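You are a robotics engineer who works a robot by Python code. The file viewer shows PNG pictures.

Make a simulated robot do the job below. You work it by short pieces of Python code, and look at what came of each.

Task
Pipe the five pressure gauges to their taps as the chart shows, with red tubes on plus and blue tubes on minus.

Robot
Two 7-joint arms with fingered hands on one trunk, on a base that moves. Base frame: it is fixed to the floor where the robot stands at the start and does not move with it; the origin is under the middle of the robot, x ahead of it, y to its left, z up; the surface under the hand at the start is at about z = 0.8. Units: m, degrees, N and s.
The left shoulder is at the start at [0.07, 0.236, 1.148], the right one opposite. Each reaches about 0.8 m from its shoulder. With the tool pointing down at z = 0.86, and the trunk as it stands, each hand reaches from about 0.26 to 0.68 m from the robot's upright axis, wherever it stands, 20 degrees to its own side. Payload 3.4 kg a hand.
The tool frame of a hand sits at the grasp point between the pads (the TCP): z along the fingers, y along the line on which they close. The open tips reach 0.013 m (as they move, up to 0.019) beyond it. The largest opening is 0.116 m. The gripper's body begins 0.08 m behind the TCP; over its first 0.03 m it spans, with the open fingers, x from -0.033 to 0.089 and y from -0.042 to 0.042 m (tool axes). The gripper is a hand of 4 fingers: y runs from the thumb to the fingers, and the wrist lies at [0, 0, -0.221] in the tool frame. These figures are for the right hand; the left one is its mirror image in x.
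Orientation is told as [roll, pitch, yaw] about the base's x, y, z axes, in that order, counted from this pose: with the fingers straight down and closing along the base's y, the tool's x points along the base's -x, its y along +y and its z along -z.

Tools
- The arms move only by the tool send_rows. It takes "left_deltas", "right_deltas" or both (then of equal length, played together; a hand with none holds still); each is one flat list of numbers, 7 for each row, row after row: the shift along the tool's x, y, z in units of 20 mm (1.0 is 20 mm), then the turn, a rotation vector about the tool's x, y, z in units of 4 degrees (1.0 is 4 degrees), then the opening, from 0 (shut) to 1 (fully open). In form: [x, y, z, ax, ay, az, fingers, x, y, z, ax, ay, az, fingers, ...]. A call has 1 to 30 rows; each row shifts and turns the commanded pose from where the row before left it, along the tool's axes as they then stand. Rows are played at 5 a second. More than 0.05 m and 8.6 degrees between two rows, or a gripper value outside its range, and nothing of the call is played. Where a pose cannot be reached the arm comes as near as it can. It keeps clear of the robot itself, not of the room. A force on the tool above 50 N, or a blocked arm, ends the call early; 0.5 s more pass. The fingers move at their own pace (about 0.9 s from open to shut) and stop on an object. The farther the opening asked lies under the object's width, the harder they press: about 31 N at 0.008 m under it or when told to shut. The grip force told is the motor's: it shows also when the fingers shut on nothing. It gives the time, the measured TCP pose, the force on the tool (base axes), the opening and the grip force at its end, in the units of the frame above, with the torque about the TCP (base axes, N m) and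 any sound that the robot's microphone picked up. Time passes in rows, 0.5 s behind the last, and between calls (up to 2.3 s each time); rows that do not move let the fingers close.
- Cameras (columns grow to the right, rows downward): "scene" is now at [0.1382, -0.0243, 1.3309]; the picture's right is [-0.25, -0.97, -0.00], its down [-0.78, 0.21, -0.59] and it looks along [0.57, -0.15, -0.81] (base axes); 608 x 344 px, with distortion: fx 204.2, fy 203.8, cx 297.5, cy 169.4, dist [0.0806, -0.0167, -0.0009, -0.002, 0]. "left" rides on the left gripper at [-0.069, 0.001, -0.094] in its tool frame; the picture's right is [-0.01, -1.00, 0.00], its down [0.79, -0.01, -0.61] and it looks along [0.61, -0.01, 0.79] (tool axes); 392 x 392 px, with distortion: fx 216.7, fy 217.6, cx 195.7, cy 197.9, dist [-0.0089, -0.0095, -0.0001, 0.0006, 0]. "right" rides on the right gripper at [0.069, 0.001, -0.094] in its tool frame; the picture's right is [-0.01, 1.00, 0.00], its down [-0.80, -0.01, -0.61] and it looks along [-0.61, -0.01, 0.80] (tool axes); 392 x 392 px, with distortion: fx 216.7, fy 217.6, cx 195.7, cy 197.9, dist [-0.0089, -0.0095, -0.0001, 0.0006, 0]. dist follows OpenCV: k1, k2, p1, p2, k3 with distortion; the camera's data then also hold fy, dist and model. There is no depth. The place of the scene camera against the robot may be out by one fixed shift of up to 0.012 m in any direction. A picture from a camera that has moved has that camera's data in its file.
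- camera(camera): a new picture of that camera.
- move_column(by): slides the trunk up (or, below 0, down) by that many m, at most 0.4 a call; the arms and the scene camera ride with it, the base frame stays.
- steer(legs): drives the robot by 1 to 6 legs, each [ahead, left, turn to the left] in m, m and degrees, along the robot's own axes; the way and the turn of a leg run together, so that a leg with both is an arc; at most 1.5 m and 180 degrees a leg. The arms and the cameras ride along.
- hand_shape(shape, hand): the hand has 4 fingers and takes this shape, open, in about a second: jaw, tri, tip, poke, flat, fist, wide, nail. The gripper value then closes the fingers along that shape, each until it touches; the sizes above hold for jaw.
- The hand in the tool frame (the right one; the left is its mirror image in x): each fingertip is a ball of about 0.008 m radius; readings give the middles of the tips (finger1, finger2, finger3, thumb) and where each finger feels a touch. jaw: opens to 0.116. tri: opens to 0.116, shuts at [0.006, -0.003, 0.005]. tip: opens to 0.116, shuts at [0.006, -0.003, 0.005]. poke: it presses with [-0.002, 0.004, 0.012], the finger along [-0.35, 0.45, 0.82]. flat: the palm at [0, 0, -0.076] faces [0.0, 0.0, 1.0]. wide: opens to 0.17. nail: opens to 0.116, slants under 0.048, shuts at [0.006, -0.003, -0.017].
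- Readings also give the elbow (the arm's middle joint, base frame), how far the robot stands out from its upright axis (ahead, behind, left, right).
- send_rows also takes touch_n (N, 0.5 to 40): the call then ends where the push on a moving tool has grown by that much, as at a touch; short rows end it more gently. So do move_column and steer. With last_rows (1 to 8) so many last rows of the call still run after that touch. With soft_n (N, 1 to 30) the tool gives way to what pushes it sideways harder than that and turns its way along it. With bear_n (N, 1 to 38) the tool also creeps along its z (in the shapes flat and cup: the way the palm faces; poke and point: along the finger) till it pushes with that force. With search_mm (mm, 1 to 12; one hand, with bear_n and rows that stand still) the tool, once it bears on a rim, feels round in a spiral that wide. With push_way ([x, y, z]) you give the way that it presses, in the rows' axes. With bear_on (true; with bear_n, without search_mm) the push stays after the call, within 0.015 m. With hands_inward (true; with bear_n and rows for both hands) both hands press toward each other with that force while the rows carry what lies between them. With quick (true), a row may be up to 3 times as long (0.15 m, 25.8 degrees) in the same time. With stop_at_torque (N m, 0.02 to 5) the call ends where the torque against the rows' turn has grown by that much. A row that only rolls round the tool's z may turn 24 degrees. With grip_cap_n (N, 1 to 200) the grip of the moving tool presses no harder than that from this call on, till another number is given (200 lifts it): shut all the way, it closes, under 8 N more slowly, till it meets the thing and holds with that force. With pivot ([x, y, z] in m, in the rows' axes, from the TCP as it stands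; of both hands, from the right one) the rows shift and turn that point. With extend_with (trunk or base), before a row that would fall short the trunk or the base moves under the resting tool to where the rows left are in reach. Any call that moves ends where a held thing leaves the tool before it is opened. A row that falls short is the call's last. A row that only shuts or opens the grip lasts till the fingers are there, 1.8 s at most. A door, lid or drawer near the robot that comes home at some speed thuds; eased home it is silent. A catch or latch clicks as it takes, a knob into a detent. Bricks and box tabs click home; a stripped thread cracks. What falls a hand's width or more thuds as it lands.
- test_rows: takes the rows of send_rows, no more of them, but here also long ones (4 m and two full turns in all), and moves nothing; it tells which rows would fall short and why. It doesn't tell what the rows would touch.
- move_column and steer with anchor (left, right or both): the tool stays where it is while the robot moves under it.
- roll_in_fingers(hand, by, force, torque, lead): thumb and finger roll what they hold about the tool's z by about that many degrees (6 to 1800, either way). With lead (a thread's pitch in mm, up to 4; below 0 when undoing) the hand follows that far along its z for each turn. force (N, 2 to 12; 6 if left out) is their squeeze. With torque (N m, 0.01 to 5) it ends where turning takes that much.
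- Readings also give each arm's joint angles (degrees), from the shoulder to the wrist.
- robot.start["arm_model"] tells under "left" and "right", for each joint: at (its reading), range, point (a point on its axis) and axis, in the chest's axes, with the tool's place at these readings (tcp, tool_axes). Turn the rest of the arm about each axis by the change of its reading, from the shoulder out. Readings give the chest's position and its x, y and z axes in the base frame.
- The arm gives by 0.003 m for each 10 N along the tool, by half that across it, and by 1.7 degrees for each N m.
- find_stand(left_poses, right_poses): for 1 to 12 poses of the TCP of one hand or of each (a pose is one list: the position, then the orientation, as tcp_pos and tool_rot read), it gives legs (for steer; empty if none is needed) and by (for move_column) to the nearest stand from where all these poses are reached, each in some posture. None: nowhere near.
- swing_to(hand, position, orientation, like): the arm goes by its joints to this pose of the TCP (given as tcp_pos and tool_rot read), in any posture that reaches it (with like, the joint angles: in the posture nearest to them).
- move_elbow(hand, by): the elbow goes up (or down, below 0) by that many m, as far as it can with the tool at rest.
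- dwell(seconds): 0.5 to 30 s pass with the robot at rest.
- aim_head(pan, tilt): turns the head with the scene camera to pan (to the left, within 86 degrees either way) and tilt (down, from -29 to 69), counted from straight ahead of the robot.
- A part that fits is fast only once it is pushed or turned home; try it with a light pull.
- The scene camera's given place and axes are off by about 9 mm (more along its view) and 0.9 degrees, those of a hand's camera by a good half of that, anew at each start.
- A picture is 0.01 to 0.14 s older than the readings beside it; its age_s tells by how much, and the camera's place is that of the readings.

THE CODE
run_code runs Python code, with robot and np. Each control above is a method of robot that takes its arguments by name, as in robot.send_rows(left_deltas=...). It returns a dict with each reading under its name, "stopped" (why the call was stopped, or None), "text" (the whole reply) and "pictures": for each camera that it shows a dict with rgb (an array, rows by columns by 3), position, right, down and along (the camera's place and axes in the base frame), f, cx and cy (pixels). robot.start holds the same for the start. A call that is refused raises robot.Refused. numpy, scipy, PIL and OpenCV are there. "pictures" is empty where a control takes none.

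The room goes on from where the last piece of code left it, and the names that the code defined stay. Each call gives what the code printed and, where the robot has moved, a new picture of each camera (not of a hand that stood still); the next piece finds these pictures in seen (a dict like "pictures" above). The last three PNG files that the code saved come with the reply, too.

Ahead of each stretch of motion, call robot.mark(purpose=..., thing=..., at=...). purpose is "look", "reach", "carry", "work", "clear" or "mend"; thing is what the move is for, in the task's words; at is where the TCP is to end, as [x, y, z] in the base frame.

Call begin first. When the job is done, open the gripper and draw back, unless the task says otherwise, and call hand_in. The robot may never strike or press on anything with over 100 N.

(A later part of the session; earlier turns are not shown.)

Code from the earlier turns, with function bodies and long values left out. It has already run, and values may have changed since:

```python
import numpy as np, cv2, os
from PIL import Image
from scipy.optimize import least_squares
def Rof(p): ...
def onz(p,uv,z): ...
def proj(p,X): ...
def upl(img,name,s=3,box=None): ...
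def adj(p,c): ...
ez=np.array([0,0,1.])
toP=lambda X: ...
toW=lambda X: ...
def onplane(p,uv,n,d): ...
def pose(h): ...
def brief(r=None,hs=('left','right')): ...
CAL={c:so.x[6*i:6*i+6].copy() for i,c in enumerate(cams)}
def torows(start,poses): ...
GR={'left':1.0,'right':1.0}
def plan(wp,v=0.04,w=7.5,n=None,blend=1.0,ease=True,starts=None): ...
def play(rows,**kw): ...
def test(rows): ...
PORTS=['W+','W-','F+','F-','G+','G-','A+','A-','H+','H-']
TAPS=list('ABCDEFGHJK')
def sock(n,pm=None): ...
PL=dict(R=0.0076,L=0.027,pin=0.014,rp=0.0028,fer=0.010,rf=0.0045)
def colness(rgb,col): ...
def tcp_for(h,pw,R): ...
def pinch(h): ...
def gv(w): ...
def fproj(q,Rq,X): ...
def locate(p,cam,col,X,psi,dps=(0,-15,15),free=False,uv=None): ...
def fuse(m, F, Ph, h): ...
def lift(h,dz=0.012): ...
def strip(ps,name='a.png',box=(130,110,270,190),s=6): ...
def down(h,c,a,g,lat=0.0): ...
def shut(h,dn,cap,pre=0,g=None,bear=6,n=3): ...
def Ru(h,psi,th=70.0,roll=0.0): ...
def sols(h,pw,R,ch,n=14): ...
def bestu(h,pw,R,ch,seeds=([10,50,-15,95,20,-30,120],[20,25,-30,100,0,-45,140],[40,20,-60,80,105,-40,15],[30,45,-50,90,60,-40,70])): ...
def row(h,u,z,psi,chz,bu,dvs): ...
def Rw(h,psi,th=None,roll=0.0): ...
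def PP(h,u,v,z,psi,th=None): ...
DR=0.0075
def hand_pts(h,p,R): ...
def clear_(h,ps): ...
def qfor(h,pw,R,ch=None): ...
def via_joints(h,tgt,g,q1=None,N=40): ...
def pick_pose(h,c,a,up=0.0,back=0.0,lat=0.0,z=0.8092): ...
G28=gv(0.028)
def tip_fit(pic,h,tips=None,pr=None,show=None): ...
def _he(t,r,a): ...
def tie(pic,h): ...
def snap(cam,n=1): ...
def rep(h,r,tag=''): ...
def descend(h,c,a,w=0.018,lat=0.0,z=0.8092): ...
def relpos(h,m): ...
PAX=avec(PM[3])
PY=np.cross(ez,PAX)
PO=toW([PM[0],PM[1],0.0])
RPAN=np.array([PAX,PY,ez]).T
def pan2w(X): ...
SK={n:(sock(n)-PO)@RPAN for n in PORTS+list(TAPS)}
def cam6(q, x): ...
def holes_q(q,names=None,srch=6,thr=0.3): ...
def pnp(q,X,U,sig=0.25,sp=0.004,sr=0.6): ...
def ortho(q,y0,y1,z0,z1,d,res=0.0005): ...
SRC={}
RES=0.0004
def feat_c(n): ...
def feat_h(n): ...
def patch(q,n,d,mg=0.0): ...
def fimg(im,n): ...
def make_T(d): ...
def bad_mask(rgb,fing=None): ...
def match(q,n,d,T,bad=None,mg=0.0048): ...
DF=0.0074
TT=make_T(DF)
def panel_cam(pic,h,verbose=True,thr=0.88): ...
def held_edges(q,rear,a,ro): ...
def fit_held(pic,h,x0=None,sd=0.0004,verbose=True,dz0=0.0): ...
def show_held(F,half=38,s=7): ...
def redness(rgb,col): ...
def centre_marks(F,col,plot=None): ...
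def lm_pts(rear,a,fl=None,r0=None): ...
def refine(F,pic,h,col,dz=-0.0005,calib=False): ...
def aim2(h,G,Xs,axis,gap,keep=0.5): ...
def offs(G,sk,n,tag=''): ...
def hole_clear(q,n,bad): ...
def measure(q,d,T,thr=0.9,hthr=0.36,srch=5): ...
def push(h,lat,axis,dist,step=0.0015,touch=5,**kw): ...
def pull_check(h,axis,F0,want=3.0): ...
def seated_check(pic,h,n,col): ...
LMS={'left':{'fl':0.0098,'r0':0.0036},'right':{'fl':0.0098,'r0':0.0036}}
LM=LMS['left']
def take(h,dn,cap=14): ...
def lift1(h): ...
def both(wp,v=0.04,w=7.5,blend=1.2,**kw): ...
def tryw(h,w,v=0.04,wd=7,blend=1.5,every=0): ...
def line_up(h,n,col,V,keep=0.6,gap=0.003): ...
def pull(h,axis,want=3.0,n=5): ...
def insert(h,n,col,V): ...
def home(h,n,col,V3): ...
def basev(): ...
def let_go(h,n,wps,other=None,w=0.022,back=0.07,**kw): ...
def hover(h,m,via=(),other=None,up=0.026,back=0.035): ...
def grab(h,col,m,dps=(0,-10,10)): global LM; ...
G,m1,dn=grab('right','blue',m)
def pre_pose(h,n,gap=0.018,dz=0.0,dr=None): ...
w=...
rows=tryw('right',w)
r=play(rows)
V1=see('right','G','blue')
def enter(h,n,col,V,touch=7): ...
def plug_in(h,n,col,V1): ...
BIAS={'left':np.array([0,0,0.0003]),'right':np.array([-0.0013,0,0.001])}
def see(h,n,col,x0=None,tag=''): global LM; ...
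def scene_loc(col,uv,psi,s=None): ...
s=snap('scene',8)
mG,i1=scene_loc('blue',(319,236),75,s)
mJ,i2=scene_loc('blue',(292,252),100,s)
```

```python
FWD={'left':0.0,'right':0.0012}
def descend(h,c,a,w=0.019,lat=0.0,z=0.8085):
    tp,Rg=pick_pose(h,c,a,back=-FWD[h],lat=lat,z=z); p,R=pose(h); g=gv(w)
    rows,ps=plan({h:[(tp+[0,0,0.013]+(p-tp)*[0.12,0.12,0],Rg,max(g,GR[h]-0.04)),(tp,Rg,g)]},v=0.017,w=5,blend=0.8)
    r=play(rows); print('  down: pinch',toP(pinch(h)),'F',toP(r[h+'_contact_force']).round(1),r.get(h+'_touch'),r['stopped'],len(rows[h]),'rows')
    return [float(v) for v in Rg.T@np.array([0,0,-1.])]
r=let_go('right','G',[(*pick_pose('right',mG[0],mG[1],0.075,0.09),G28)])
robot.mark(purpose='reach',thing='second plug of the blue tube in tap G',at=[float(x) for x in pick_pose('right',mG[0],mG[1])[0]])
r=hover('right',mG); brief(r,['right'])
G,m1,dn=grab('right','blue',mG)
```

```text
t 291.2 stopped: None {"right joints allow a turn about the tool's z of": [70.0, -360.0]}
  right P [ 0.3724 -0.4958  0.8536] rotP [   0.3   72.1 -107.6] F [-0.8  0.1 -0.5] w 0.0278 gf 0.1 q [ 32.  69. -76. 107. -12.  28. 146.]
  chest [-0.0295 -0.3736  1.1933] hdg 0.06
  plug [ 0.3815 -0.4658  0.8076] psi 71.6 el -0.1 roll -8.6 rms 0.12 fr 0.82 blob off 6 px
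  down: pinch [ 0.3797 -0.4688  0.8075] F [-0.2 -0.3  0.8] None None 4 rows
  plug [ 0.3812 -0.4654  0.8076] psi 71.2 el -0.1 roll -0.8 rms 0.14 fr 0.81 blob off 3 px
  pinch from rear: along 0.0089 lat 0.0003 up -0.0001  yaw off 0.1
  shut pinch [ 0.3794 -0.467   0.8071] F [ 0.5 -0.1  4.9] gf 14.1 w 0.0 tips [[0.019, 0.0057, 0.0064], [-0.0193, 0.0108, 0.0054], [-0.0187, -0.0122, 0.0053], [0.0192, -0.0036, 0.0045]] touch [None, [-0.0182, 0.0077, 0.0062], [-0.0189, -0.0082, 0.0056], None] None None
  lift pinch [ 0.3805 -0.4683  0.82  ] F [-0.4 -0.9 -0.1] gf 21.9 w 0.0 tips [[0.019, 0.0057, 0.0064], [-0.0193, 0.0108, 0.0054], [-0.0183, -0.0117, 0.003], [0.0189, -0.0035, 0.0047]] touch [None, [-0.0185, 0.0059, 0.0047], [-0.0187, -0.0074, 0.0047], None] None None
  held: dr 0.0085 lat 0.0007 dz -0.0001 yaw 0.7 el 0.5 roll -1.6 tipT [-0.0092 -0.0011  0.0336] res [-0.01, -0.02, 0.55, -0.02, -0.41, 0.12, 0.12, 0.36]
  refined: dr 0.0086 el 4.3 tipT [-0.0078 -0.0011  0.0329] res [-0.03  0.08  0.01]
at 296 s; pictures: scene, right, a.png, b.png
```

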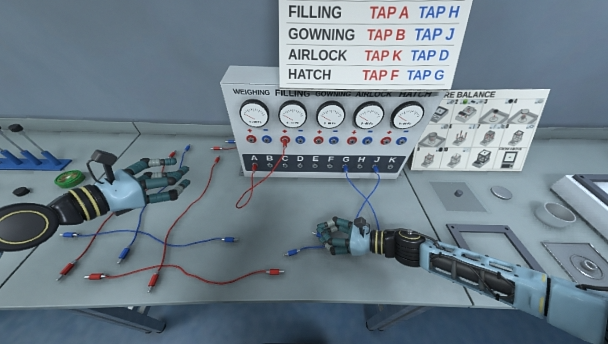

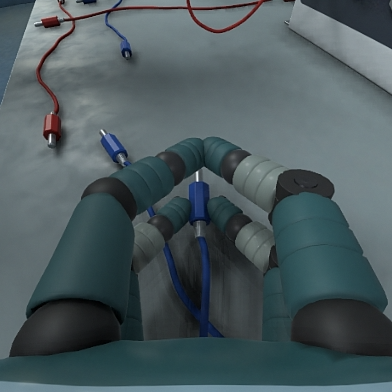

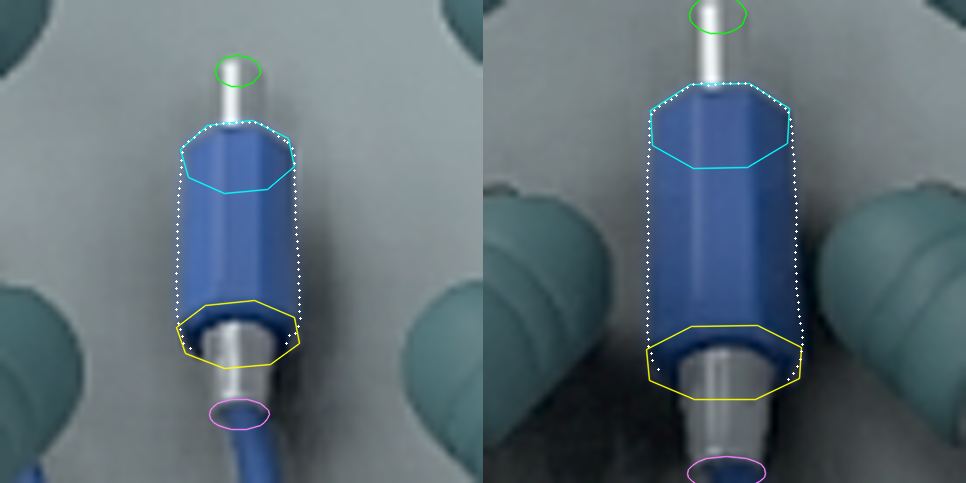

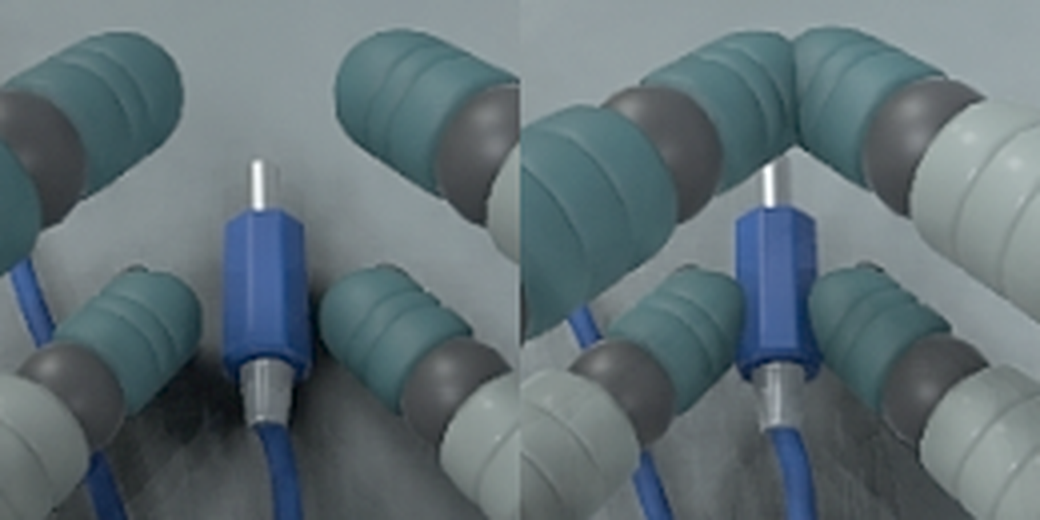

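```python
FWD['right']=0.0005
robot.mark(purpose='carry',thing='blue tube from tap G to HATCH minus',at=[float(x) for x in pre_pose('right','H-',-0.014)[0]])
w=[(*PP('right',0.40,-0.53,0.92,55),0),(*PP('right',0.48,-0.69,0.995,14),0),(*pre_pose('right','H-',0.018,-0.002,G['dr']),0)]
rows=tryw('right',w); assert 'every row' in test(rows)['text']
r=play(rows); rep('right',r); brief(r,['right'])
A=snap('right',4); upl(A['rgb'],'a.png',3)
V1=see('right','H-','blue')
```

```text
14 rows; end q [-45. 124.  10. 113. 160.  40.  50.] max e 0.000 | every row is in reach
   pinch [ 0.5725 -0.7295  0.9885] F [-0.5  0.6 -1. ] gf 22.4 w 0.0 tips [[0.019, 0.0057, 0.0064], [-0.0193, 0.0108, 0.0054], [-0.0183, -0.0117, 0.003], [0.0189, -0.0035, 0.0047]] touch [None, [-0.0187, 0.0066, 0.0046], [-0.0194, -0.0066, 0.0035], None] None None
t 300.1 stopped: None {'right_touch': [None, [-0.0187, 0.0066, 0.0046], [-0.0194, -0.0066, 0.0035], None], "right joints allow a turn about the tool's z of": [130.0, -250.0]}
  right P [ 0.5741 -0.7295  1.008 ] rotP [   0.2   71.9 -179.6] F [-0.5  0.6 -1. ] w 0.0 gf 22.4 q [-48. 116.  17. 113. 163.  38.  39.]
  chest [-0.0279 -0.3725  1.1953] hdg 0.07
  refined: dr 0.0083 el 6.4 tipT [-0.0067 -0.001   0.0328] res [-0.05  0.18 -0.01]
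  panel fit [ 0.0032 -0.0009 -0.     -0.0004  0.0042 -0.0033] {'tH+': [0.1, 0.1], 'tG': [-0.0, 0.0], 'hA-': [-0.7, -0.1], 'hH+': [-0.0, -0.0], 'hF': [0.1, 0.0]}
   tip from mouth: depth -19.7 left -2.4 up 1.3 mm; yaw 0.3 el 6.4
at 300 s; pictures: scene, right, a.png
```

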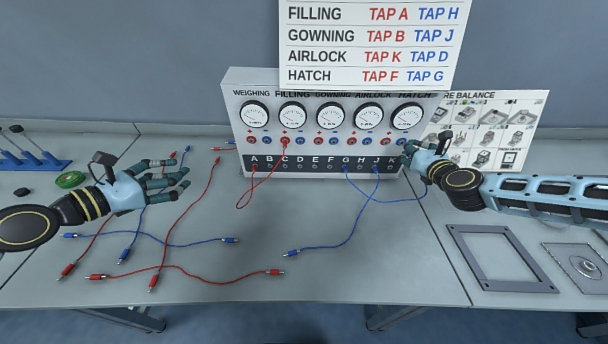

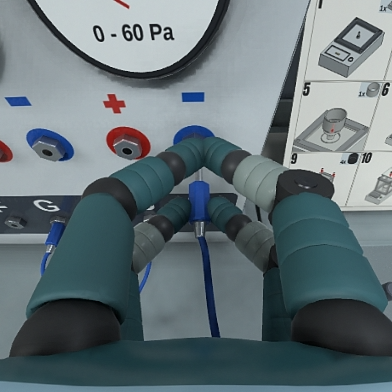

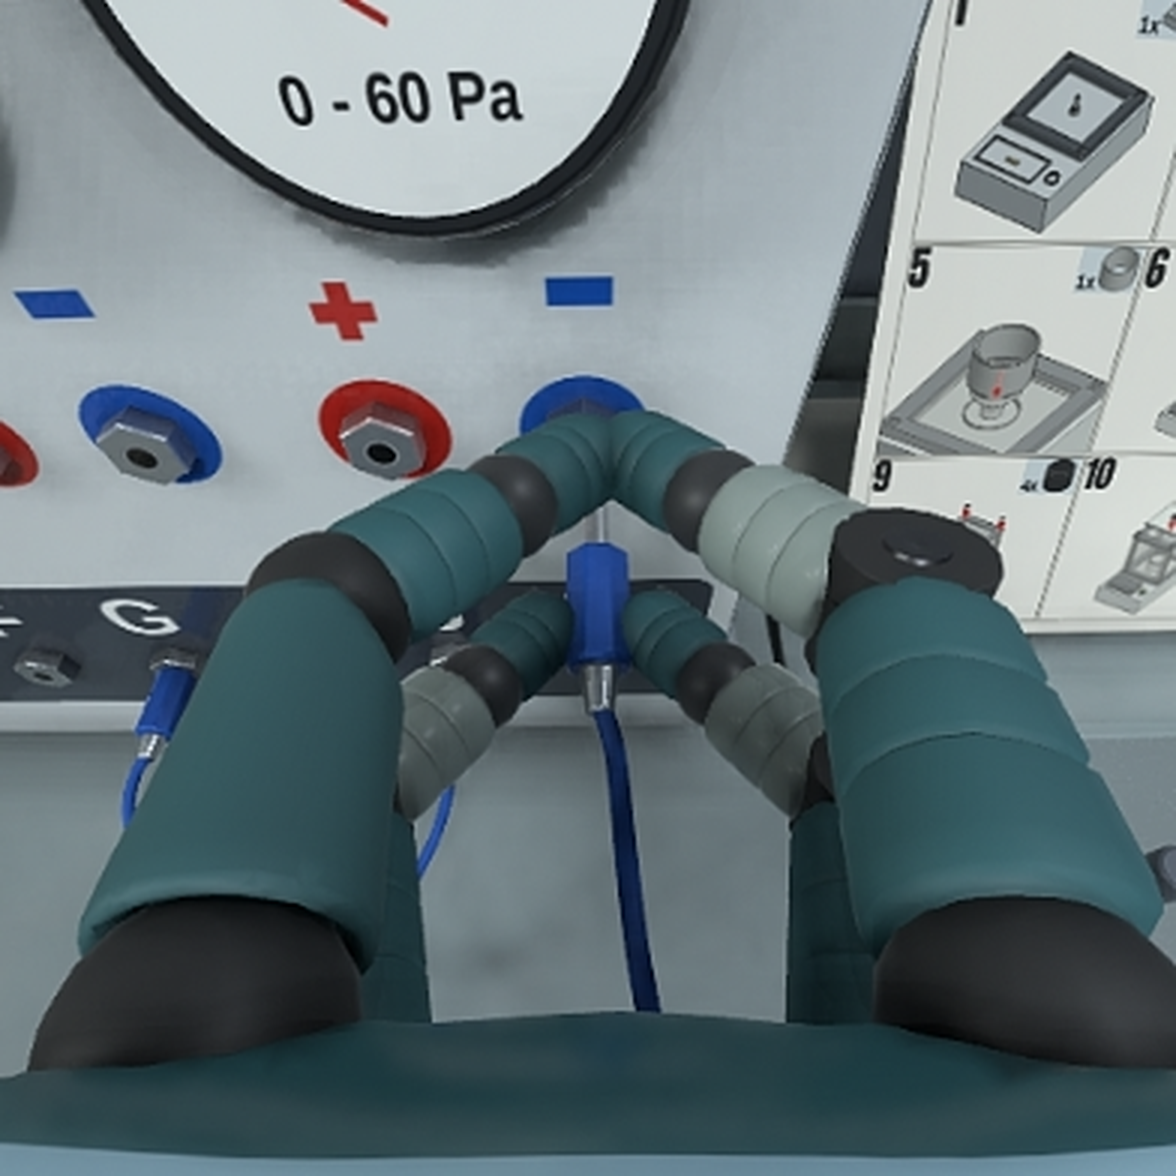

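```python
q=V1['q']; im=ortho(q,-0.275,-0.11,0.96,1.05,DF,0.0001); 
ys=lambda c:-0.11-c*0.0001; zs=lambda r_:1.05-r_*0.0001
Image.fromarray(im).save('a.png')
def cmap(im,col):
    f=im.astype(np.float32)+1; return (f[...,0]-f[...,1])/(f[...,0]+f[...,1]+20) if col=='red' else (f[...,2]-f[...,0])/(f[...,2]+f[...,0]+20)
for n in('A-','H+','H-'):
    col='red' if n[1]=='+' else 'blue'; c=feat_c(n); P_=ortho(q,c[0]-0.014,c[0]+0.014,c[1]-0.013,c[1]+0.013,DF,0.0001); g=P_[...,1 if col=='red' else 0].astype(float); bg=np.median(g); fg=np.percentile(g,6); M=g<(bg+fg)/2
    lab,nl=scipy.ndimage.label(M) if 'scipy' in globals() else __import__('scipy.ndimage').ndimage.label(M); k=np.bincount(lab.ravel())[1:].argmax()+1; rr_,cc_=np.nonzero(lab==k)
    print(n,'centre off port: y %.4f z %.4f'%(c[0]+0.014-cc_.mean()*1e-4-SK[n][1],c[1]+0.013-rr_.mean()*1e-4-SK[n][2]),'w %.4f h %.4f area mm2 %.1f'%(np.ptp(cc_)*1e-4,np.ptp(rr_)*1e-4,len(rr_)*0.01))
    for it,TP in enumerate([TT]): print('   ',match(q,n,DF,TT))
```

```text
A- centre off port: y 0.0002 z 0.0368 w 0.0135 h 0.0061 area mm2 80.0
    (array([ 20.8499, 104.6345]), np.float64(0.7595886052340403))
H+ centre off port: y 0.0003 z 0.0333 w 0.0132 h 0.0132 area mm2 100.8
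    (array([113.799, 101.778]), np.float64(0.9462511777062059))
H- centre off port: y 0.0005 z 0.0369 w 0.0137 h 0.0061 area mm2 83.0
    (array([193.1508, 100.4588]), np.float64(0.7643123050712338))
at 300 s; pictures: a.png
```

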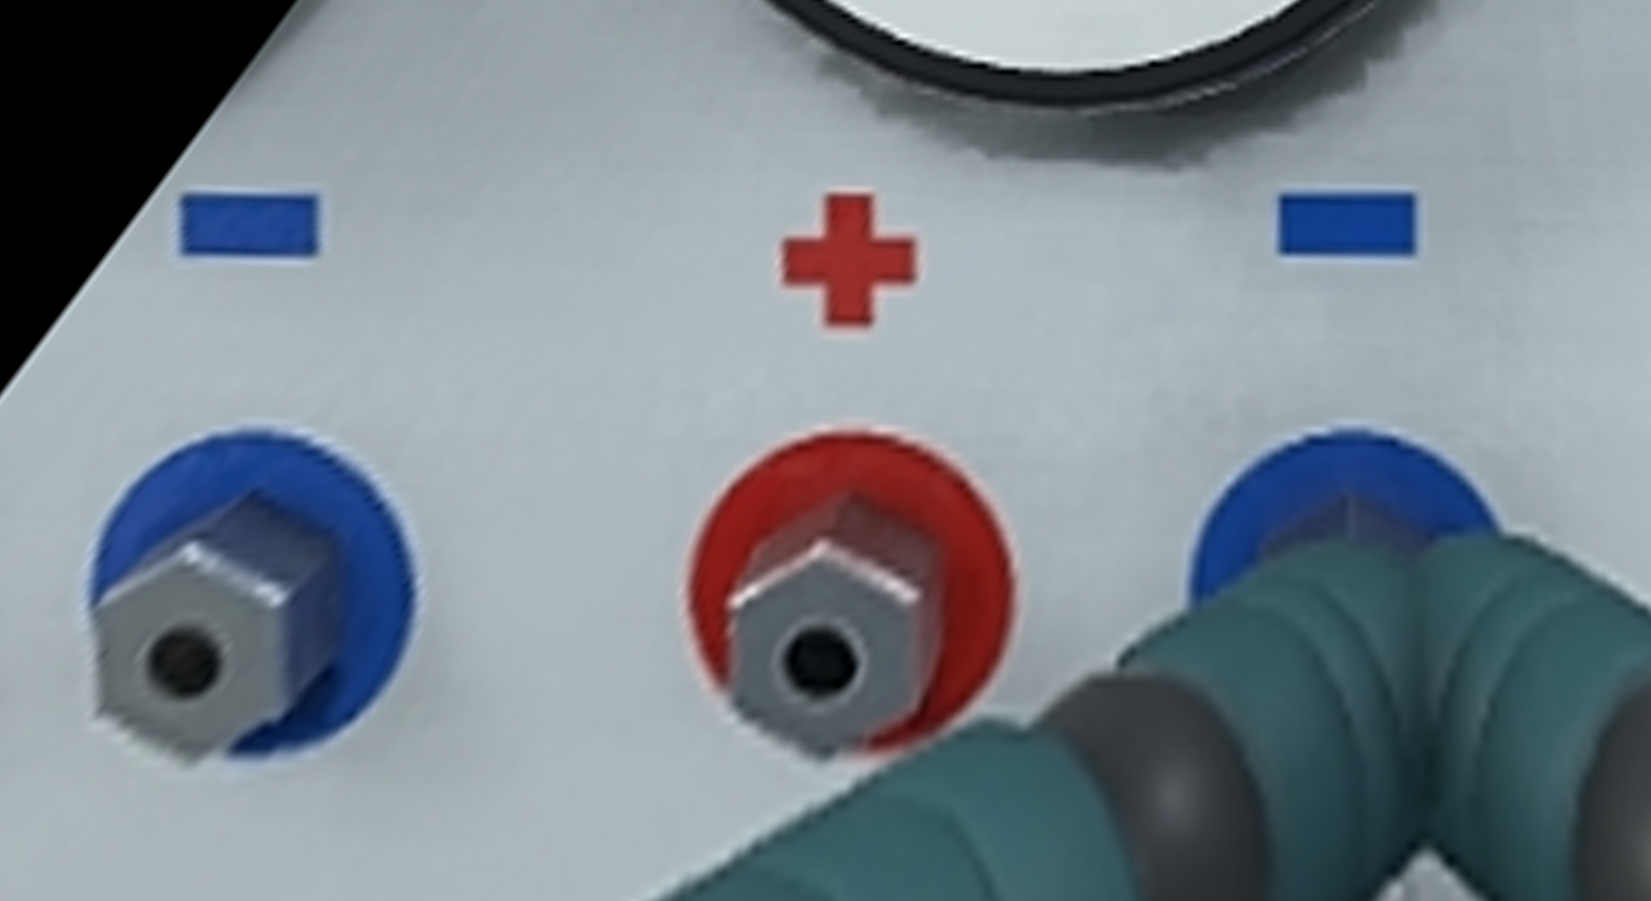

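```python
SIGN={'+':np.array([0.0,0.0333]),'-':np.array([0.0,0.0368])}; RING=0.0162
def feat_c(n): return SK[n][1:]+(SIGN[n[1]] if n in PORTS else [0,0.0325])
def feat_h(n): return ((0.0104,0.0096) if n[1]=='+' else (0.0104,0.0064)) if n in PORTS else (0.0168,0.0196)
def synth(n):
    hy,hz=feat_h(n); ny=int(round(hy/RES)); nz=int(round(hz/RES)); y=np.abs(np.arange(-ny,ny+1)*RES)[None]; z=np.abs(np.arange(-nz,nz+1)*RES)[:,None]
    box=lambda a,b:np.clip((a-y)/RES+.5,0,1)*np.clip((b-z)/RES+.5,0,1)
    M=np.maximum(box(0.0066,0.0023),box(0.0023,0.0066)) if n[1]=='+' else box(0.0068,0.00305)
    return cv2.GaussianBlur((1-M).astype(np.float32),(0,0),1.7)
for n in PORTS: TT[n]=synth(n)
def ring_feat(q,n,rng_=0.003):
    an=np.radians(np.linspace(15,165,41)); D=np.c_[np.cos(an),np.sin(an)]; rr_=RING+np.arange(-rng_-0.0012,rng_+0.00121,0.0001); c=SK[n][1:]
    X=pan2w(np.dstack([np.full((len(an),len(rr_)),DF),c+D[:,None]*rr_[None,:,None]])); cc=(X-q['position'])@Rof(q)
    if cc[...,2].min()<0.03 or (np.hypot(cc[...,0],cc[...,1])/cc[...,2]).max()>1.3: return None
    uv=fproj(q,Rof(q),X).astype(np.float32); P_=cv2.remap(q['rgb'].astype(np.float32),uv[...,0],uv[...,1],cv2.INTER_CUBIC); ok=(uv.min((1,2))>1)&(uv.max((1,2))<390)
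    col='red' if n[1]=='+' else 'blue'; g=P_.mean(2)*0.5+0.5*P_[...,1 if col=='red' else 0]; dv=g[:,12:]-g[:,:-12]; dv[:,:6]=0; dv[:,-6:]=0; k=dv.argmax(1); i=np.arange(len(an))
    inn=P_[i,np.clip(k-6,0,None)]; out=P_[i,np.clip(k+18,0,len(rr_)-1)]
    ok&=(colness(inn[None],col)[0]>0.25)&(out.min(1)>0.72*out.max(1))&(out.mean(1)>75)&(k>6)&(k<dv.shape[1]-7)
    if ok.sum()<16: return None
    w=np.clip(dv-0.7*dv.max(1,keepdims=True),0,None); ro=(w*rr_[6:-6]).sum(1)/(w.sum(1)+1e-9)
    s_=least_squares(lambda x:(D@x+RING-ro)[ok]/0.00015,[0,0.],loss='cauchy',x_scale=0.001)
    if (np.abs(s_.fun)<2).sum()<14 or np.ptp(an[ok][np.abs(s_.fun)<2])<1.2: return None
    # anchor on the arc's top, where it was seen
    top=np.array([0,RING]); return np.r_[DF,c+top],proj(q,pan2w(np.r_[DF,c+top+s_.x]))[0],s_.x
def measure(q,d,T,thr=0.9,hthr=0.36,srch=5):
    bad=bad_mask(q['rgb']); F={}
    for n in PORTS+list(TAPS):
        o=match(q,n,d,T,bad)
        if o is not None and o[1]>thr: F['t'+n]=(np.r_[d,feat_c(n)],o[0],o[1])
        if n in PORTS:
            o=ring_feat(q,n)
            if o is not None: F['r'+n]=(o[0],o[1],1)
    for n,u in holes_q(q,srch=srch,thr=hthr).items():
        if n not in USED and (n in PORTS or hole_clear(q,n,bad)): F['h'+n]=(SK[n],u,1)
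    return F
USED={'F+','A','J','G'}
for k,q in SRC.items():
    out=[]
    for n in PORTS:
        o=match(q,n,DF,TT); g=ring_feat(q,n)
        if o is not None and o[1]>0.9: X=(onplane(q,o[0],PAX,(PO@PAX)+DF)-PO)@RPAN; out.append('t%s %s'%(n,((X[1:]-feat_c(n))*1000).round(2)))
        if g is not None: out.append('r%s %s'%(n,(g[2]*1000).round(2)))
    print(k,out)
V1=see('right','H-','blue')
```

```text
I1 ['rF+ [-0.05 -0.06]', 'tF- [0.3  0.16]', 'tG- [0.34 0.07]', 'rG- [-0.02 -0.2 ]']
r_ ['tG+ [ 0.26 -0.04]', 'rG+ [-0.06 -0.2 ]', 'rG- [-0.04 -0.12]', 'tH+ [0.26 0.1 ]', 'rH+ [-0.07  0.03]']
D1 ['tW+ [0.14 0.01]', 'rW+ [-0.13 -0.05]', 'tW- [0.27 0.28]', 'rW- [-0.11 -0.08]', 'tF+ [0.38 0.01]', 'rF+ [-0.1   0.02]']
B1 []
  refined: dr 0.0083 el 6.4 tipT [-0.0066 -0.0009  0.0328] res [-0.05  0.18 -0.01]
  panel fit [ 0.0034 -0.0012  0.      0.0002  0.0048 -0.0027] {'tA-': [0.1, 0.1], 'rA-': [-0.4, -0.1], 'tH+': [0.2, -0.0], 'rH+': [-0.2, -0.1], 'tH-': [0.7, 0.3], 'rH-': [0.0, -0.1], 'tG': [-0.0, 0.0], 'hA-': [-0.9, -0.1], 'hH+': [-0.4, 0.0], 'hF': [0.2, 0.1]}
   tip from mouth: depth -19.6 left -2.6 up 1.3 mm; yaw 0.2 el 6.4
at 300 s; pictures: none, as the robot has not moved
```

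```python
SIGN={'+':np.array([0.0003,0.0333]),'-':np.array([0.0003,0.03695])}
V1=see('right','H-','blue')
for sr_ in(0.4,1.5):
    q0=adj(V1['A'],CAL['right']); F=measure(V1['q'],DF,TT,srch=2.5); x,r_2=pnp(q0,pan2w([v[0] for v in F.values()]),np.array([v[1] for v in F.values()]),sig=0.15,sp=0.004,sr=sr_); print(x.round(4),dict(zip(F,r_2.round(1).tolist())))
p,R=pose('right'); print(test({'right':torows((p,R),[(p+PAX*0.02,R,0),(p+PAX*0.042,R,0)])})['text'][:200])
```

```text
refined: dr 0.0083 el 6.4 tipT [-0.0067 -0.001   0.0328] res [-0.05  0.2  -0.02]
  panel fit [ 0.0027 -0.0009  0.0003 -0.0007  0.0038 -0.0045] {'tA-': [0.0, 0.0], 'rA-': [0.0, 0.0], 'tH+': [-0.0, 0.0], 'rH+': [0.0, -0.1], 'tH-': [0.1, 0.1], 'rH-': [-0.0, -0.1], 'tG': [0.0, -0.0], 'hA-': [-0.6, -0.2], 'hH+': [-0.1, 0.0], 'hF': [0.0, 0.1]}
   tip from mouth: depth -20.2 left -2.6 up 1.6 mm; yaw 0.2 el 6.4
[ 0.0027 -0.0009  0.0003 -0.0009  0.004  -0.0047] {'tA-': [0.0, 0.0], 'rA-': [-0.0, -0.0], 'tH+': [0.0, 0.1], 'rH+': [-0.0, -0.1], 'tH-': [0.1, 0.1], 'rH-': [-0.0, -0.1], 'tG': [-0.0, -0.0], 'hA-': [-0.6, -0.2], 'hH+': [-0.1, 0.0], 'hF': [0.1, 0.1]}
[ 0.0027 -0.0008  0.0004 -0.0009  0.0045 -0.0051] {'tA-': [0.0, 0.1], 'rA-': [-0.0, -0.0], 'tH+': [0.0, 0.1], 'rH+': [0.0, -0.1], 'tH-': [0.1, 0.1], 'rH-': [-0.0, -0.1], 'tG': [-0.0, -0.0], 'hA-': [-0.6, -0.2], 'hH+': [-0.1, -0.0], 'hF': [0.1, 0.1]}
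every row is in reach
right fingertips at the last pose, as now bent (base frame): [[0.563, -0.787, 1.023], [0.55, -0.791, 0.988], [0.551, -0.768, 0.988], [0.563, -0.778, 1.024]]
at 300 s; pictures: scene
```

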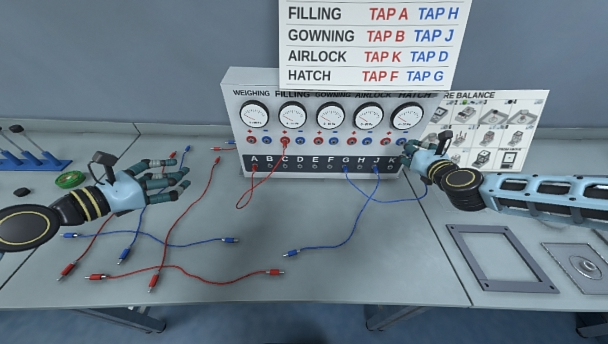

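```python
def line_up(h,n,col,V,gap=0.003):
    G=V['G']; th=np.degrees(np.arccos(-pose(h)[1][2,2])); thmin=np.degrees(np.arccos((PL['L']-G['dr']+DF-0.0115)/0.038)); el=G['el']
    take_=min(max(el-1.0,0),max(th-thmin,0)) if el>0 else max(el+1.0,-4) if el<-1 else 0; keep=1-take_/el if el else 1
    tp,Rn=aim2(h,G,V['sk'](n),V['ax'],gap,keep); rows,ps=plan({h:[(tp,Rn,0)]},n=3,ease=False); r=play(rows)
    return see(h,n,col,V['F']['x'],'lined')
def home(h,n,col,V3):
    G=V3['G']; pin_off=((G['rear']+G['a']*G['dr'])-V3['sk'](n))@RPAN
    lat=-np.clip(pin_off[1],-0.001,0.001)*PY*0.7-np.clip(pin_off[2],-0.0025,0.0025)*ez*0.8
    r=push(h,lat,V3['ax'],0.021-V3['d'][0],touch=18); V4=see(h,n,col,V3['F']['x'],'pushed'); V4['heard']=r.get('heard'); return V4
ok,Vs=plug_in('right','H-','blue',V1)
```

```text
refined: dr 0.0084 el 5.0 tipT [-0.0066 -0.0008  0.0327] res [-0.04  0.16 -0.02]
  panel fit [ 0.0003 -0.0011 -0.0007 -0.0002  0.0035  0.0015] {'tA-': [0.1, 0.0], 'rA-': [-0.0, -0.1], 'tH+': [0.0, 0.1], 'rH+': [-0.1, -0.0], 'tH-': [0.0, -0.1], 'tG': [-0.0, -0.0], 'hA-': [-0.2, 0.1], 'hH+': [1.4, 1.0]}
  lined tip from mouth: depth -2.5 left 0.7 up -1.2 mm; yaw -0.5 el 5.0
  push: moved [8.  0.8 1.3] F [-4.5 -0.8 -0.4] gf 21.6 None None
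  refined: dr 0.0088 el 4.6 tipT [-0.0068 -0.0004  0.0323] res [-0.04  0.23 -0.04]
  panel fit [-0.0006 -0.0018 -0.0007 -0.0017  0.0019 -0.0058] {'rA-': [0.1, 0.0], 'tH+': [-0.0, 0.1], 'rH+': [0.0, 0.0], 'tH-': [0.0, -0.0], 'tG': [0.0, 0.0], 'hA-': [-0.5, -0.1]}
  entered tip from mouth: depth 4.3 left -0.2 up 0.0 mm; yaw -0.9 el 4.6
  push: moved [ 8.3 -2.1  1.3] F [-19.8   0.2  -3.1] gf 22.0 None snap
  refined: dr 0.0094 el 1.4 tipT [-0.0085 -0.0013  0.0324] res [-0.01  0.12 -0.03]
  panel fit [ 0.0009 -0.0007 -0.0002 -0.001   0.0025 -0.0006] {'rA-': [0.1, -0.1], 'tH+': [0.0, 0.0], 'rH+': [-0.0, -0.0], 'tG': [0.0, -0.0], 'hA-': [-0.1, 0.1]}
  pushed tip from mouth: depth 13.4 left 0.0 up 0.0 mm; yaw 0.7 el 1.4
  pull: moved [-1.6  1.   0.7] F [ 6.9  0.3 -1.4] None None
  refined: dr 0.0092 el -5.0 tipT [-0.0119 -0.0013  0.0338] res [ 0.02 -0.   -0.03]
  panel fit [ 0.0009 -0.0014 -0.0008 -0.0006  0.0022 -0.004 ] {'rA-': [0.0, 0.0], 'tH+': [-0.0, 0.1], 'rH+': [0.0, -0.1], 'tG': [0.0, 0.1], 'hA-': [-0.6, -0.2]}
  pulled tip from mouth: depth 12.2 left 0.1 up -3.2 mm; yaw 1.0 el -5.0
  SEATED
at 308 s; pictures: scene, right, a.png
```

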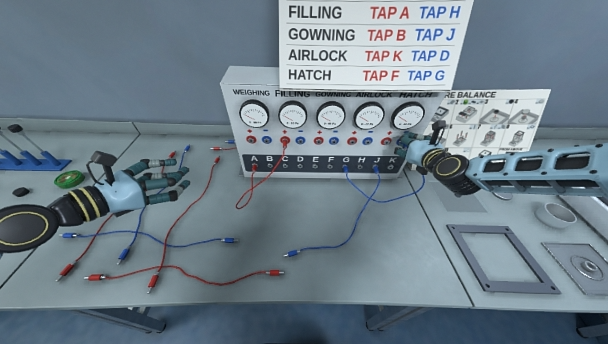

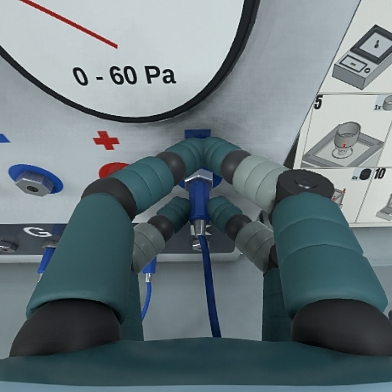

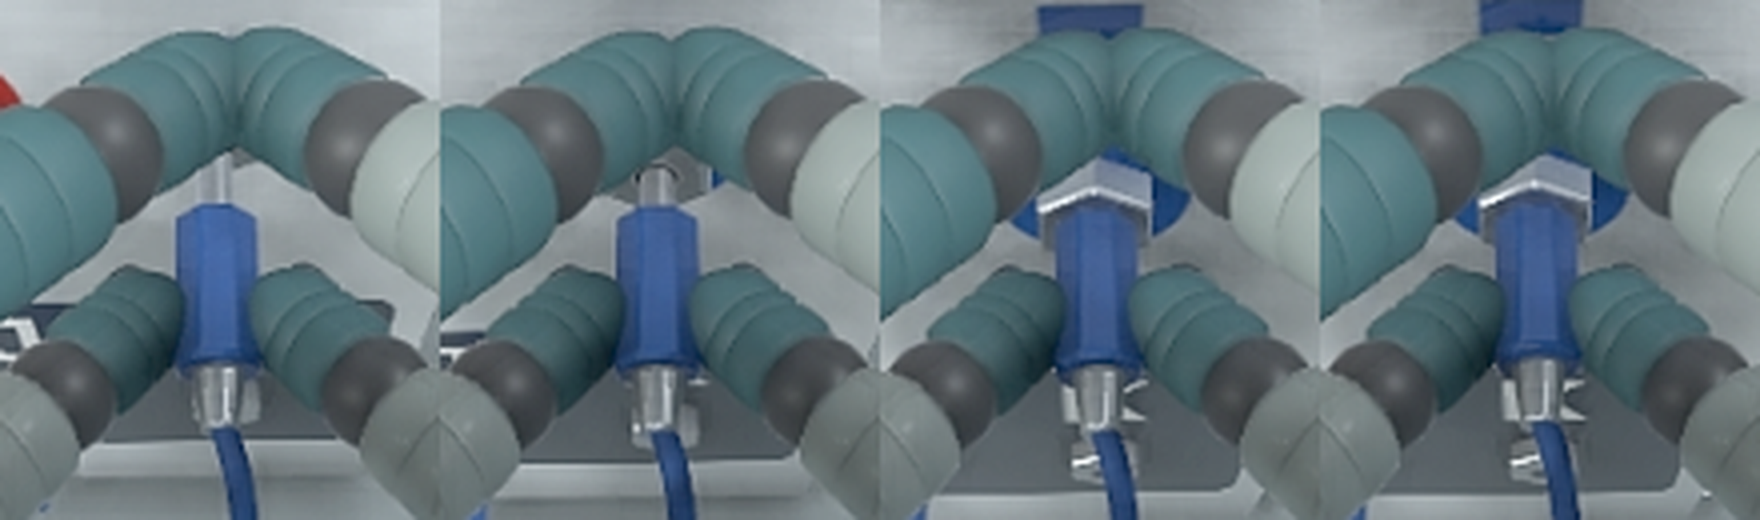

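```python
USED.add('H-')
mJ,i2=scene_loc('blue',(291,254),100); mJ=(mJ[0]+toW([-0.002,-0.007,0]),)+tuple(mJ[1:])
r=let_go('right','H-',[(*PP('right',0.43,-0.62,0.98,40),G28),(*pick_pose('right',mJ[0],mJ[1],0.075,0.10),G28),(*pick_pose('right',mJ[0],mJ[1],0.026,0.035),G28)]); brief(r,['right'])
robot.mark(purpose='reach',thing='second plug of the blue tube in tap J',at=[float(x) for x in pick_pose('right',mJ[0],mJ[1])[0]])
G,m1,dn=grab('right','blue',mJ)
```

```text
plug [ 0.337  -0.3732  0.8077] psi 108.0 el 0.0 roll 0.2 rms 0.11 fr 0.70 blob off 0 px
t 316.2 stopped: None {"right joints allow a turn about the tool's z of": [50.0, -350.0]}
  right P [ 0.3439 -0.4148  0.8551] rotP [ -1.3  72.2 -73.3] F [-0.1  0.6  0.5] w 0.0273 gf 0.1 q [ 41.  46. -72.  88. -43.  62. 167.]
  chest [-0.0277 -0.3731  1.1932] hdg 0.07
  plug [ 0.3349 -0.3796  0.8076] psi 107.1 el -0.1 roll -4.7 rms 0.05 fr 0.79 blob off 3 px
  down: pinch [ 0.337  -0.3842  0.8093] F [0.1 0.  0. ] None None 4 rows
  plug [ 0.3352 -0.3791  0.8076] psi 106.6 el -0.1 roll -1.2 rms 0.16 fr 0.80 blob off 3 px
  pinch from rear: along 0.0073 lat -0.0003 up 0.0018  yaw off 0.4
  shut pinch [ 0.3358 -0.3843  0.8068] F [-1.1  1.1  4.7] gf 14.2 w 0.0028 tips [[0.0191, 0.0051, 0.0039], [-0.0192, 0.0102, 0.0041], [-0.0179, -0.0129, 0.0043], [0.0193, -0.0064, 0.0027]] touch [None, [-0.0196, 0.0051, 0.004], [-0.021, -0.009, 0.0071], None] None None
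  lift pinch [ 0.3377 -0.3836  0.8195] F [ 0.1  0.  -0.5] gf 21.9 w 0.0029 tips [[0.0187, 0.0041, 0.0028], [-0.0192, 0.0102, 0.0041], [-0.0191, -0.0123, 0.0043], [0.0188, -0.0043, 0.003]] touch [None, [-0.0195, 0.0051, 0.004], [-0.0189, -0.0084, 0.0046], None] None None
  held: dr 0.0069 lat 0.0016 dz -0.0000 yaw -0.3 el -2.9 roll -0.4 tipT [-0.0105 -0.0014  0.0356] res [0.08, -0.02, 0.08, -0.02, -0.23, 0.19, -0.22, 0.24]
  refined: dr 0.0069 el 1.5 tipT [-0.0086 -0.0014  0.0351] res [-0.02  0.27 -0.09]
at 321 s; pictures: scene, right, a.png, b.png
```

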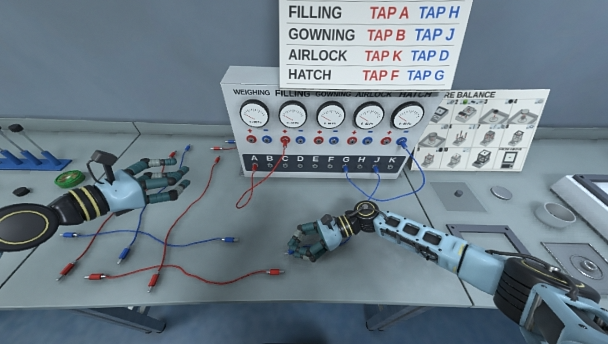

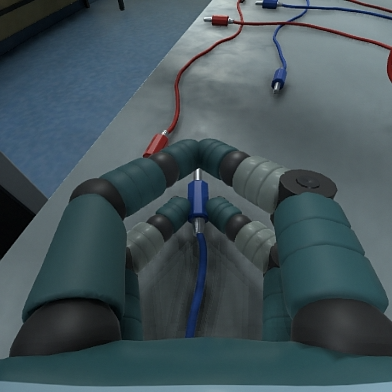

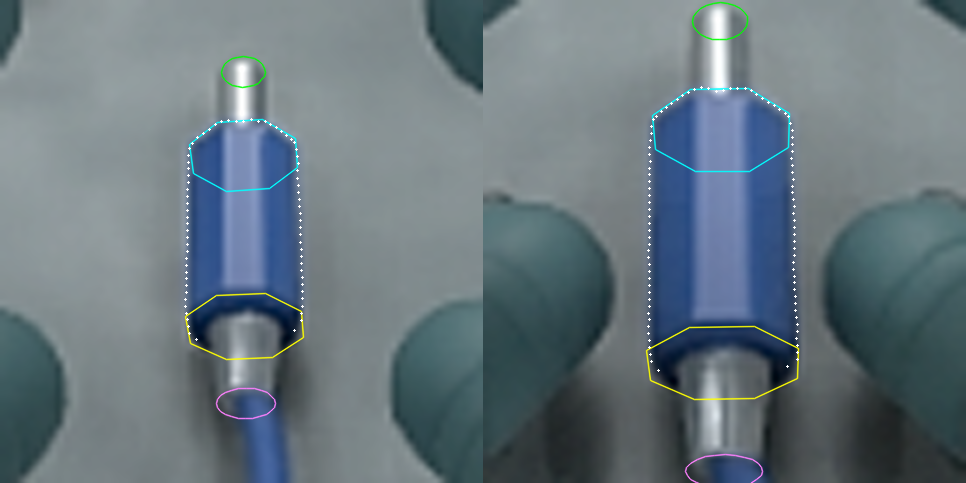

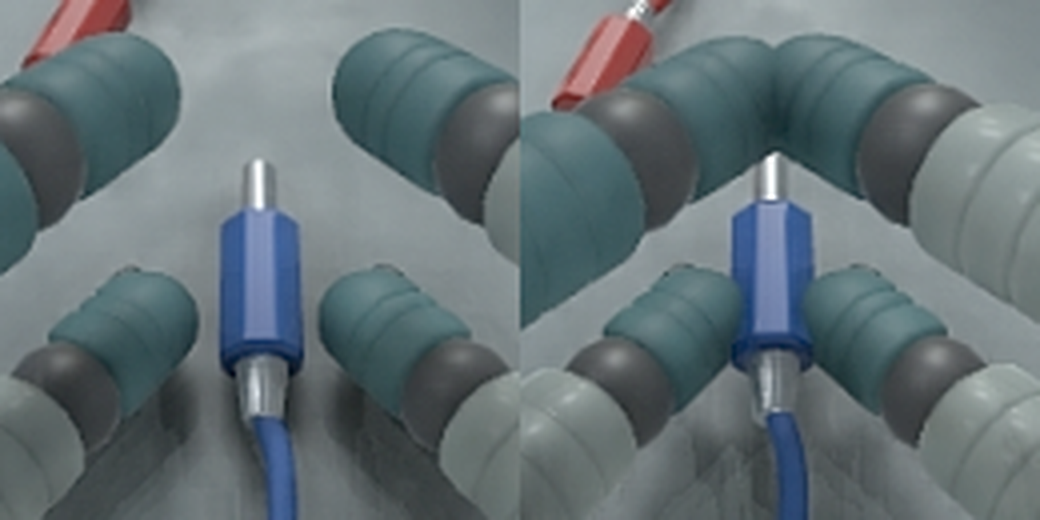

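```python
robot.mark(purpose='carry',thing='blue tube from tap J to GOWNING minus',at=[float(x) for x in pre_pose('right','G-',-0.014)[0]])
w=[(*PP('right',0.38,-0.44,0.91,72),0),(*PP('right',0.48,-0.505,0.99,18),0),(*pre_pose('right','G-',0.018,-0.002,G['dr']),0)]
rows=tryw('right',w); assert 'every row' in test(rows)['text']
r=play(rows); rep('right',r); brief(r,['right'])
V1=see('right','G-','blue')
if np.abs(V1['d'][1:]).max()<0.006 and V1['nf']>=4 and abs(V1['G']['el'])<7: ok,Vs=plug_in('right','G-','blue',V1)
```

```text
18 rows; end q [ 11.   2. -20. 115. -20. -56. 113.] max e 0.000 | every row is in reach
   pinch [ 0.5712 -0.5093  0.9877] F [ 0.7 -0.5 -0.4] gf 21.8 w 0.0029 tips [[0.0187, 0.0041, 0.0028], [-0.0192, 0.0102, 0.0041], [-0.0191, -0.0123, 0.0043], [0.0188, -0.0043, 0.003]] touch [None, [-0.0189, 0.0049, 0.0031], [-0.0196, -0.008, 0.0045], None] None None
t 324.9 stopped: None {'right_touch': [None, [-0.0189, 0.0049, 0.0031], [-0.0196, -0.008, 0.0045], None], "right joints allow a turn about the tool's z of": [70.0, -360.0]}
  right P [ 0.5727 -0.5093  1.0072] rotP [ -0.3  72.1 179.4] F [ 0.7 -0.5 -0.4] w 0.0029 gf 21.8 q [ 33.  35. -50. 116. -12. -67. 152.]
  chest [-0.0295 -0.3717  1.194 ] hdg 0.07
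  refined: dr 0.0065 el 3.8 tipT [-0.0074 -0.001   0.0351] res [-0.03  0.2  -0.04]
  panel fit [ 0.0021 -0.0014 -0.0008  0.001   0.0016 -0.0002] {'tF-': [-0.0, 0.0], 'rF-': [-0.0, -0.1], 'tG+': [-0.1, -0.0], 'rG+': [0.0, -0.0], 'tG-': [0.1, 0.0], 'rG-': [0.0, -0.0], 'tA+': [-0.1, 0.1], 'rA+': [0.0, -0.1], 'tA-': [-0.0, 0.0], 'rA-': [-0.0, -0.1], 'tC': [0.2, 0.1], 'tJ': [-0.0, 0.0], 'hF-': [-0.3, -0.2], 'hG+': [0.4, 0.2], 'hA+': [-0.0, 0.0], 'hA-': [0.1, 0.0]}
   tip from mouth: depth -18.5 left -2.6 up -1.3 mm; yaw -1.4 el 3.8
  refined: dr 0.0065 el 1.1 tipT [-0.0073 -0.0011  0.035 ] res [-0.01  0.19 -0.06]
  panel fit [ 0.0017 -0.0012  0.0008  0.0004  0.0033 -0.0014] {'tF-': [-0.0, -0.0], 'rF-': [-0.1, -0.1], 'tG+': [-0.0, 0.0], 'rG+': [0.0, 0.0], 'tG-': [0.2, 0.1], 'tA+': [-0.1, -0.1], 'rA+': [-0.0, 0.0], 'rA-': [-0.0, -0.0], 'tC': [0.2, 0.1], 'tJ': [-0.1, 0.0], 'hF-': [0.0, 0.0], 'hA+': [-2.4, 1.4], 'hA-': [0.2, -0.0]}
  lined tip from mouth: depth -3.8 left 0.0 up 2.2 mm; yaw 0.4 el 1.1
  push: moved [ 7.1  0.1 -1.3] F [-2.9  0.   0.1] gf 22.1 None None
  refined: dr 0.0067 el 2.5 tipT [-0.0066 -0.001   0.0345] res [-0.02  0.22 -0.06]
  panel fit [ 0.0026 -0.0015 -0.0009  0.0014  0.0042  0.0007] {'rF-': [-0.1, -0.1], 'tG+': [-0.1, 0.1], 'rG+': [-0.0, 0.0], 'tG-': [0.4, -0.1], 'tA+': [0.0, -0.0], 'rA+': [0.0, -0.0], 'rA-': [-0.1, 0.0], 'tC': [0.3, 0.0], 'tJ': [-0.2, 0.1], 'hF-': [0.2, 0.0], 'hA-': [0.3, 0.0]}
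  entered tip from mouth: depth 3.9 left 0.1 up -0.1 mm; yaw 0.1 el 2.5
  push: moved [11.9  0.6  2.1] F [-16.6  -0.8  -2.7] gf 21.9 None snap
  refined: dr 0.0067 el 8.5 tipT [-0.0033 -0.001   0.0329] res [-0.07  0.24  0.01]
  panel fit [ 0.0016 -0.0015 -0.0018  0.0009  0.0032 -0.0005] {'rF-': [-0.0, -0.0], 'tG+': [-0.0, 0.1], 'rG+': [0.0, -0.1], 'tA+': [0.0, 0.0], 'rA+': [0.1, -0.1], 'rA-': [-0.0, -0.0], 'tC': [0.2, 0.1], 'hF-': [-0.1, -0.0], 'hA-': [-0.5, 0.2]}
  pushed tip from mouth: depth 14.4 left 0.4 up 4.7 mm; yaw 0.6 el 8.5
  pull: moved [-2.1 -1.1 -1.8] F [ 6.6  0.4 -0.1] None None
  refined: dr 0.0062 el 2.9 tipT [-0.0063 -0.0017  0.0349] res [-0.01 -0.15  0.08]
  panel fit [ 0.0016 -0.0011 -0.0007  0.0019  0.0025  0.0003] {'rF-': [0.0, -0.0], 'tG+': [-0.1, 0.1], 'rG+': [0.0, 0.0], 'tG-': [0.5, 0.0], 'tA+': [-0.0, -0.1], 'rA+': [0.1, -0.1], 'rA-': [0.1, -0.2], 'tC': [0.4, 0.0], 'tJ': [-0.1, 0.1], 'hF-': [-0.1, -0.1], 'hA-': [-0.2, 0.2]}
  pulled tip from mouth: depth 13.3 left 0.6 up 0.8 mm; yaw 1.7 el 2.9
  SEATED
at 333 s; pictures: scene, right, a.png
```

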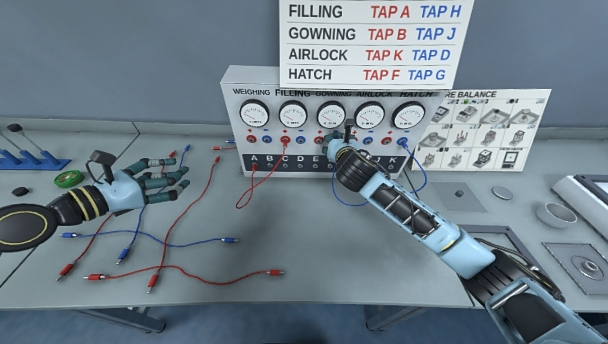

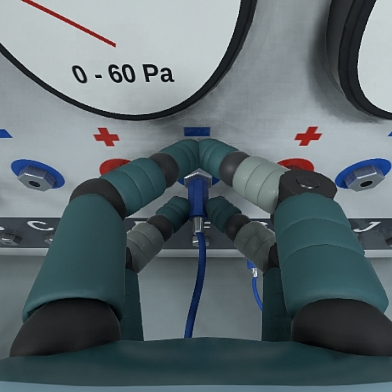

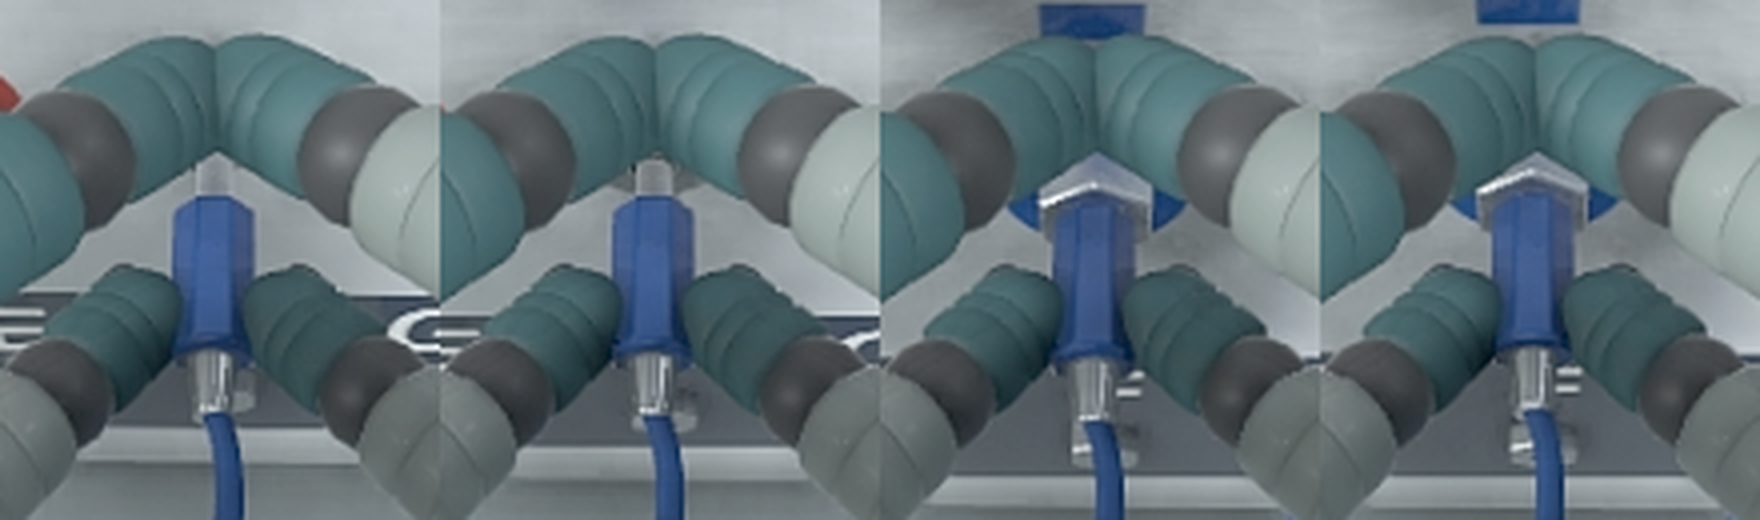

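```python
USED.add('G-')
s=snap('scene',8); mR2,i=scene_loc('red',(217,159),0,s); mR2=(mR2[0]+toW([-0.002,-0.004,0]),)+tuple(mR2[1:])
bv=basev()
r=let_go('right','G-',[(*PP('right',0.42,bv-0.25,1.02,35),G28)],other={'left':[(*pick_pose('left',mR2[0],mR2[1],0.09,0.11),G28),(*pick_pose('left',mR2[0],mR2[1],0.028,0.038),G28)]}); brief(r)
s=snap('scene',4); upl(s['rgb'][90:300,150:480],'a.png',5)
```

```text
plug [ 0.7168 -0.0517  0.8077] psi -2.5 el -0.0 roll 0.7 rms 0.15 fr 0.56 blob off 0 px
t 339.3 stopped: None {"left joints allow a turn about the tool's z of": [360.0, -150.0], "right joints allow a turn about the tool's z of": [100.0, -240.0]}
  left P [ 0.6711 -0.0538  0.8564] rotP [  0.5 -72.1  -2.9] F [-0.1  0.5 -0.3] w 0.0275 gf 0.1 q [ 22.  24. -16.  70.  18. -15. 100.]
  right P [ 0.4184 -0.6236  1.0388] rotP [  -1.   72. -146.] F [ 0.3  0.3 -0.1] w 0.0269 gf 0.1 q [-65.  67.  50. 139.  90. -15.  70.]
  chest [-0.0294 -0.374   1.1915] hdg 0.06
at 339 s; pictures: scene, right, left, a.png
```

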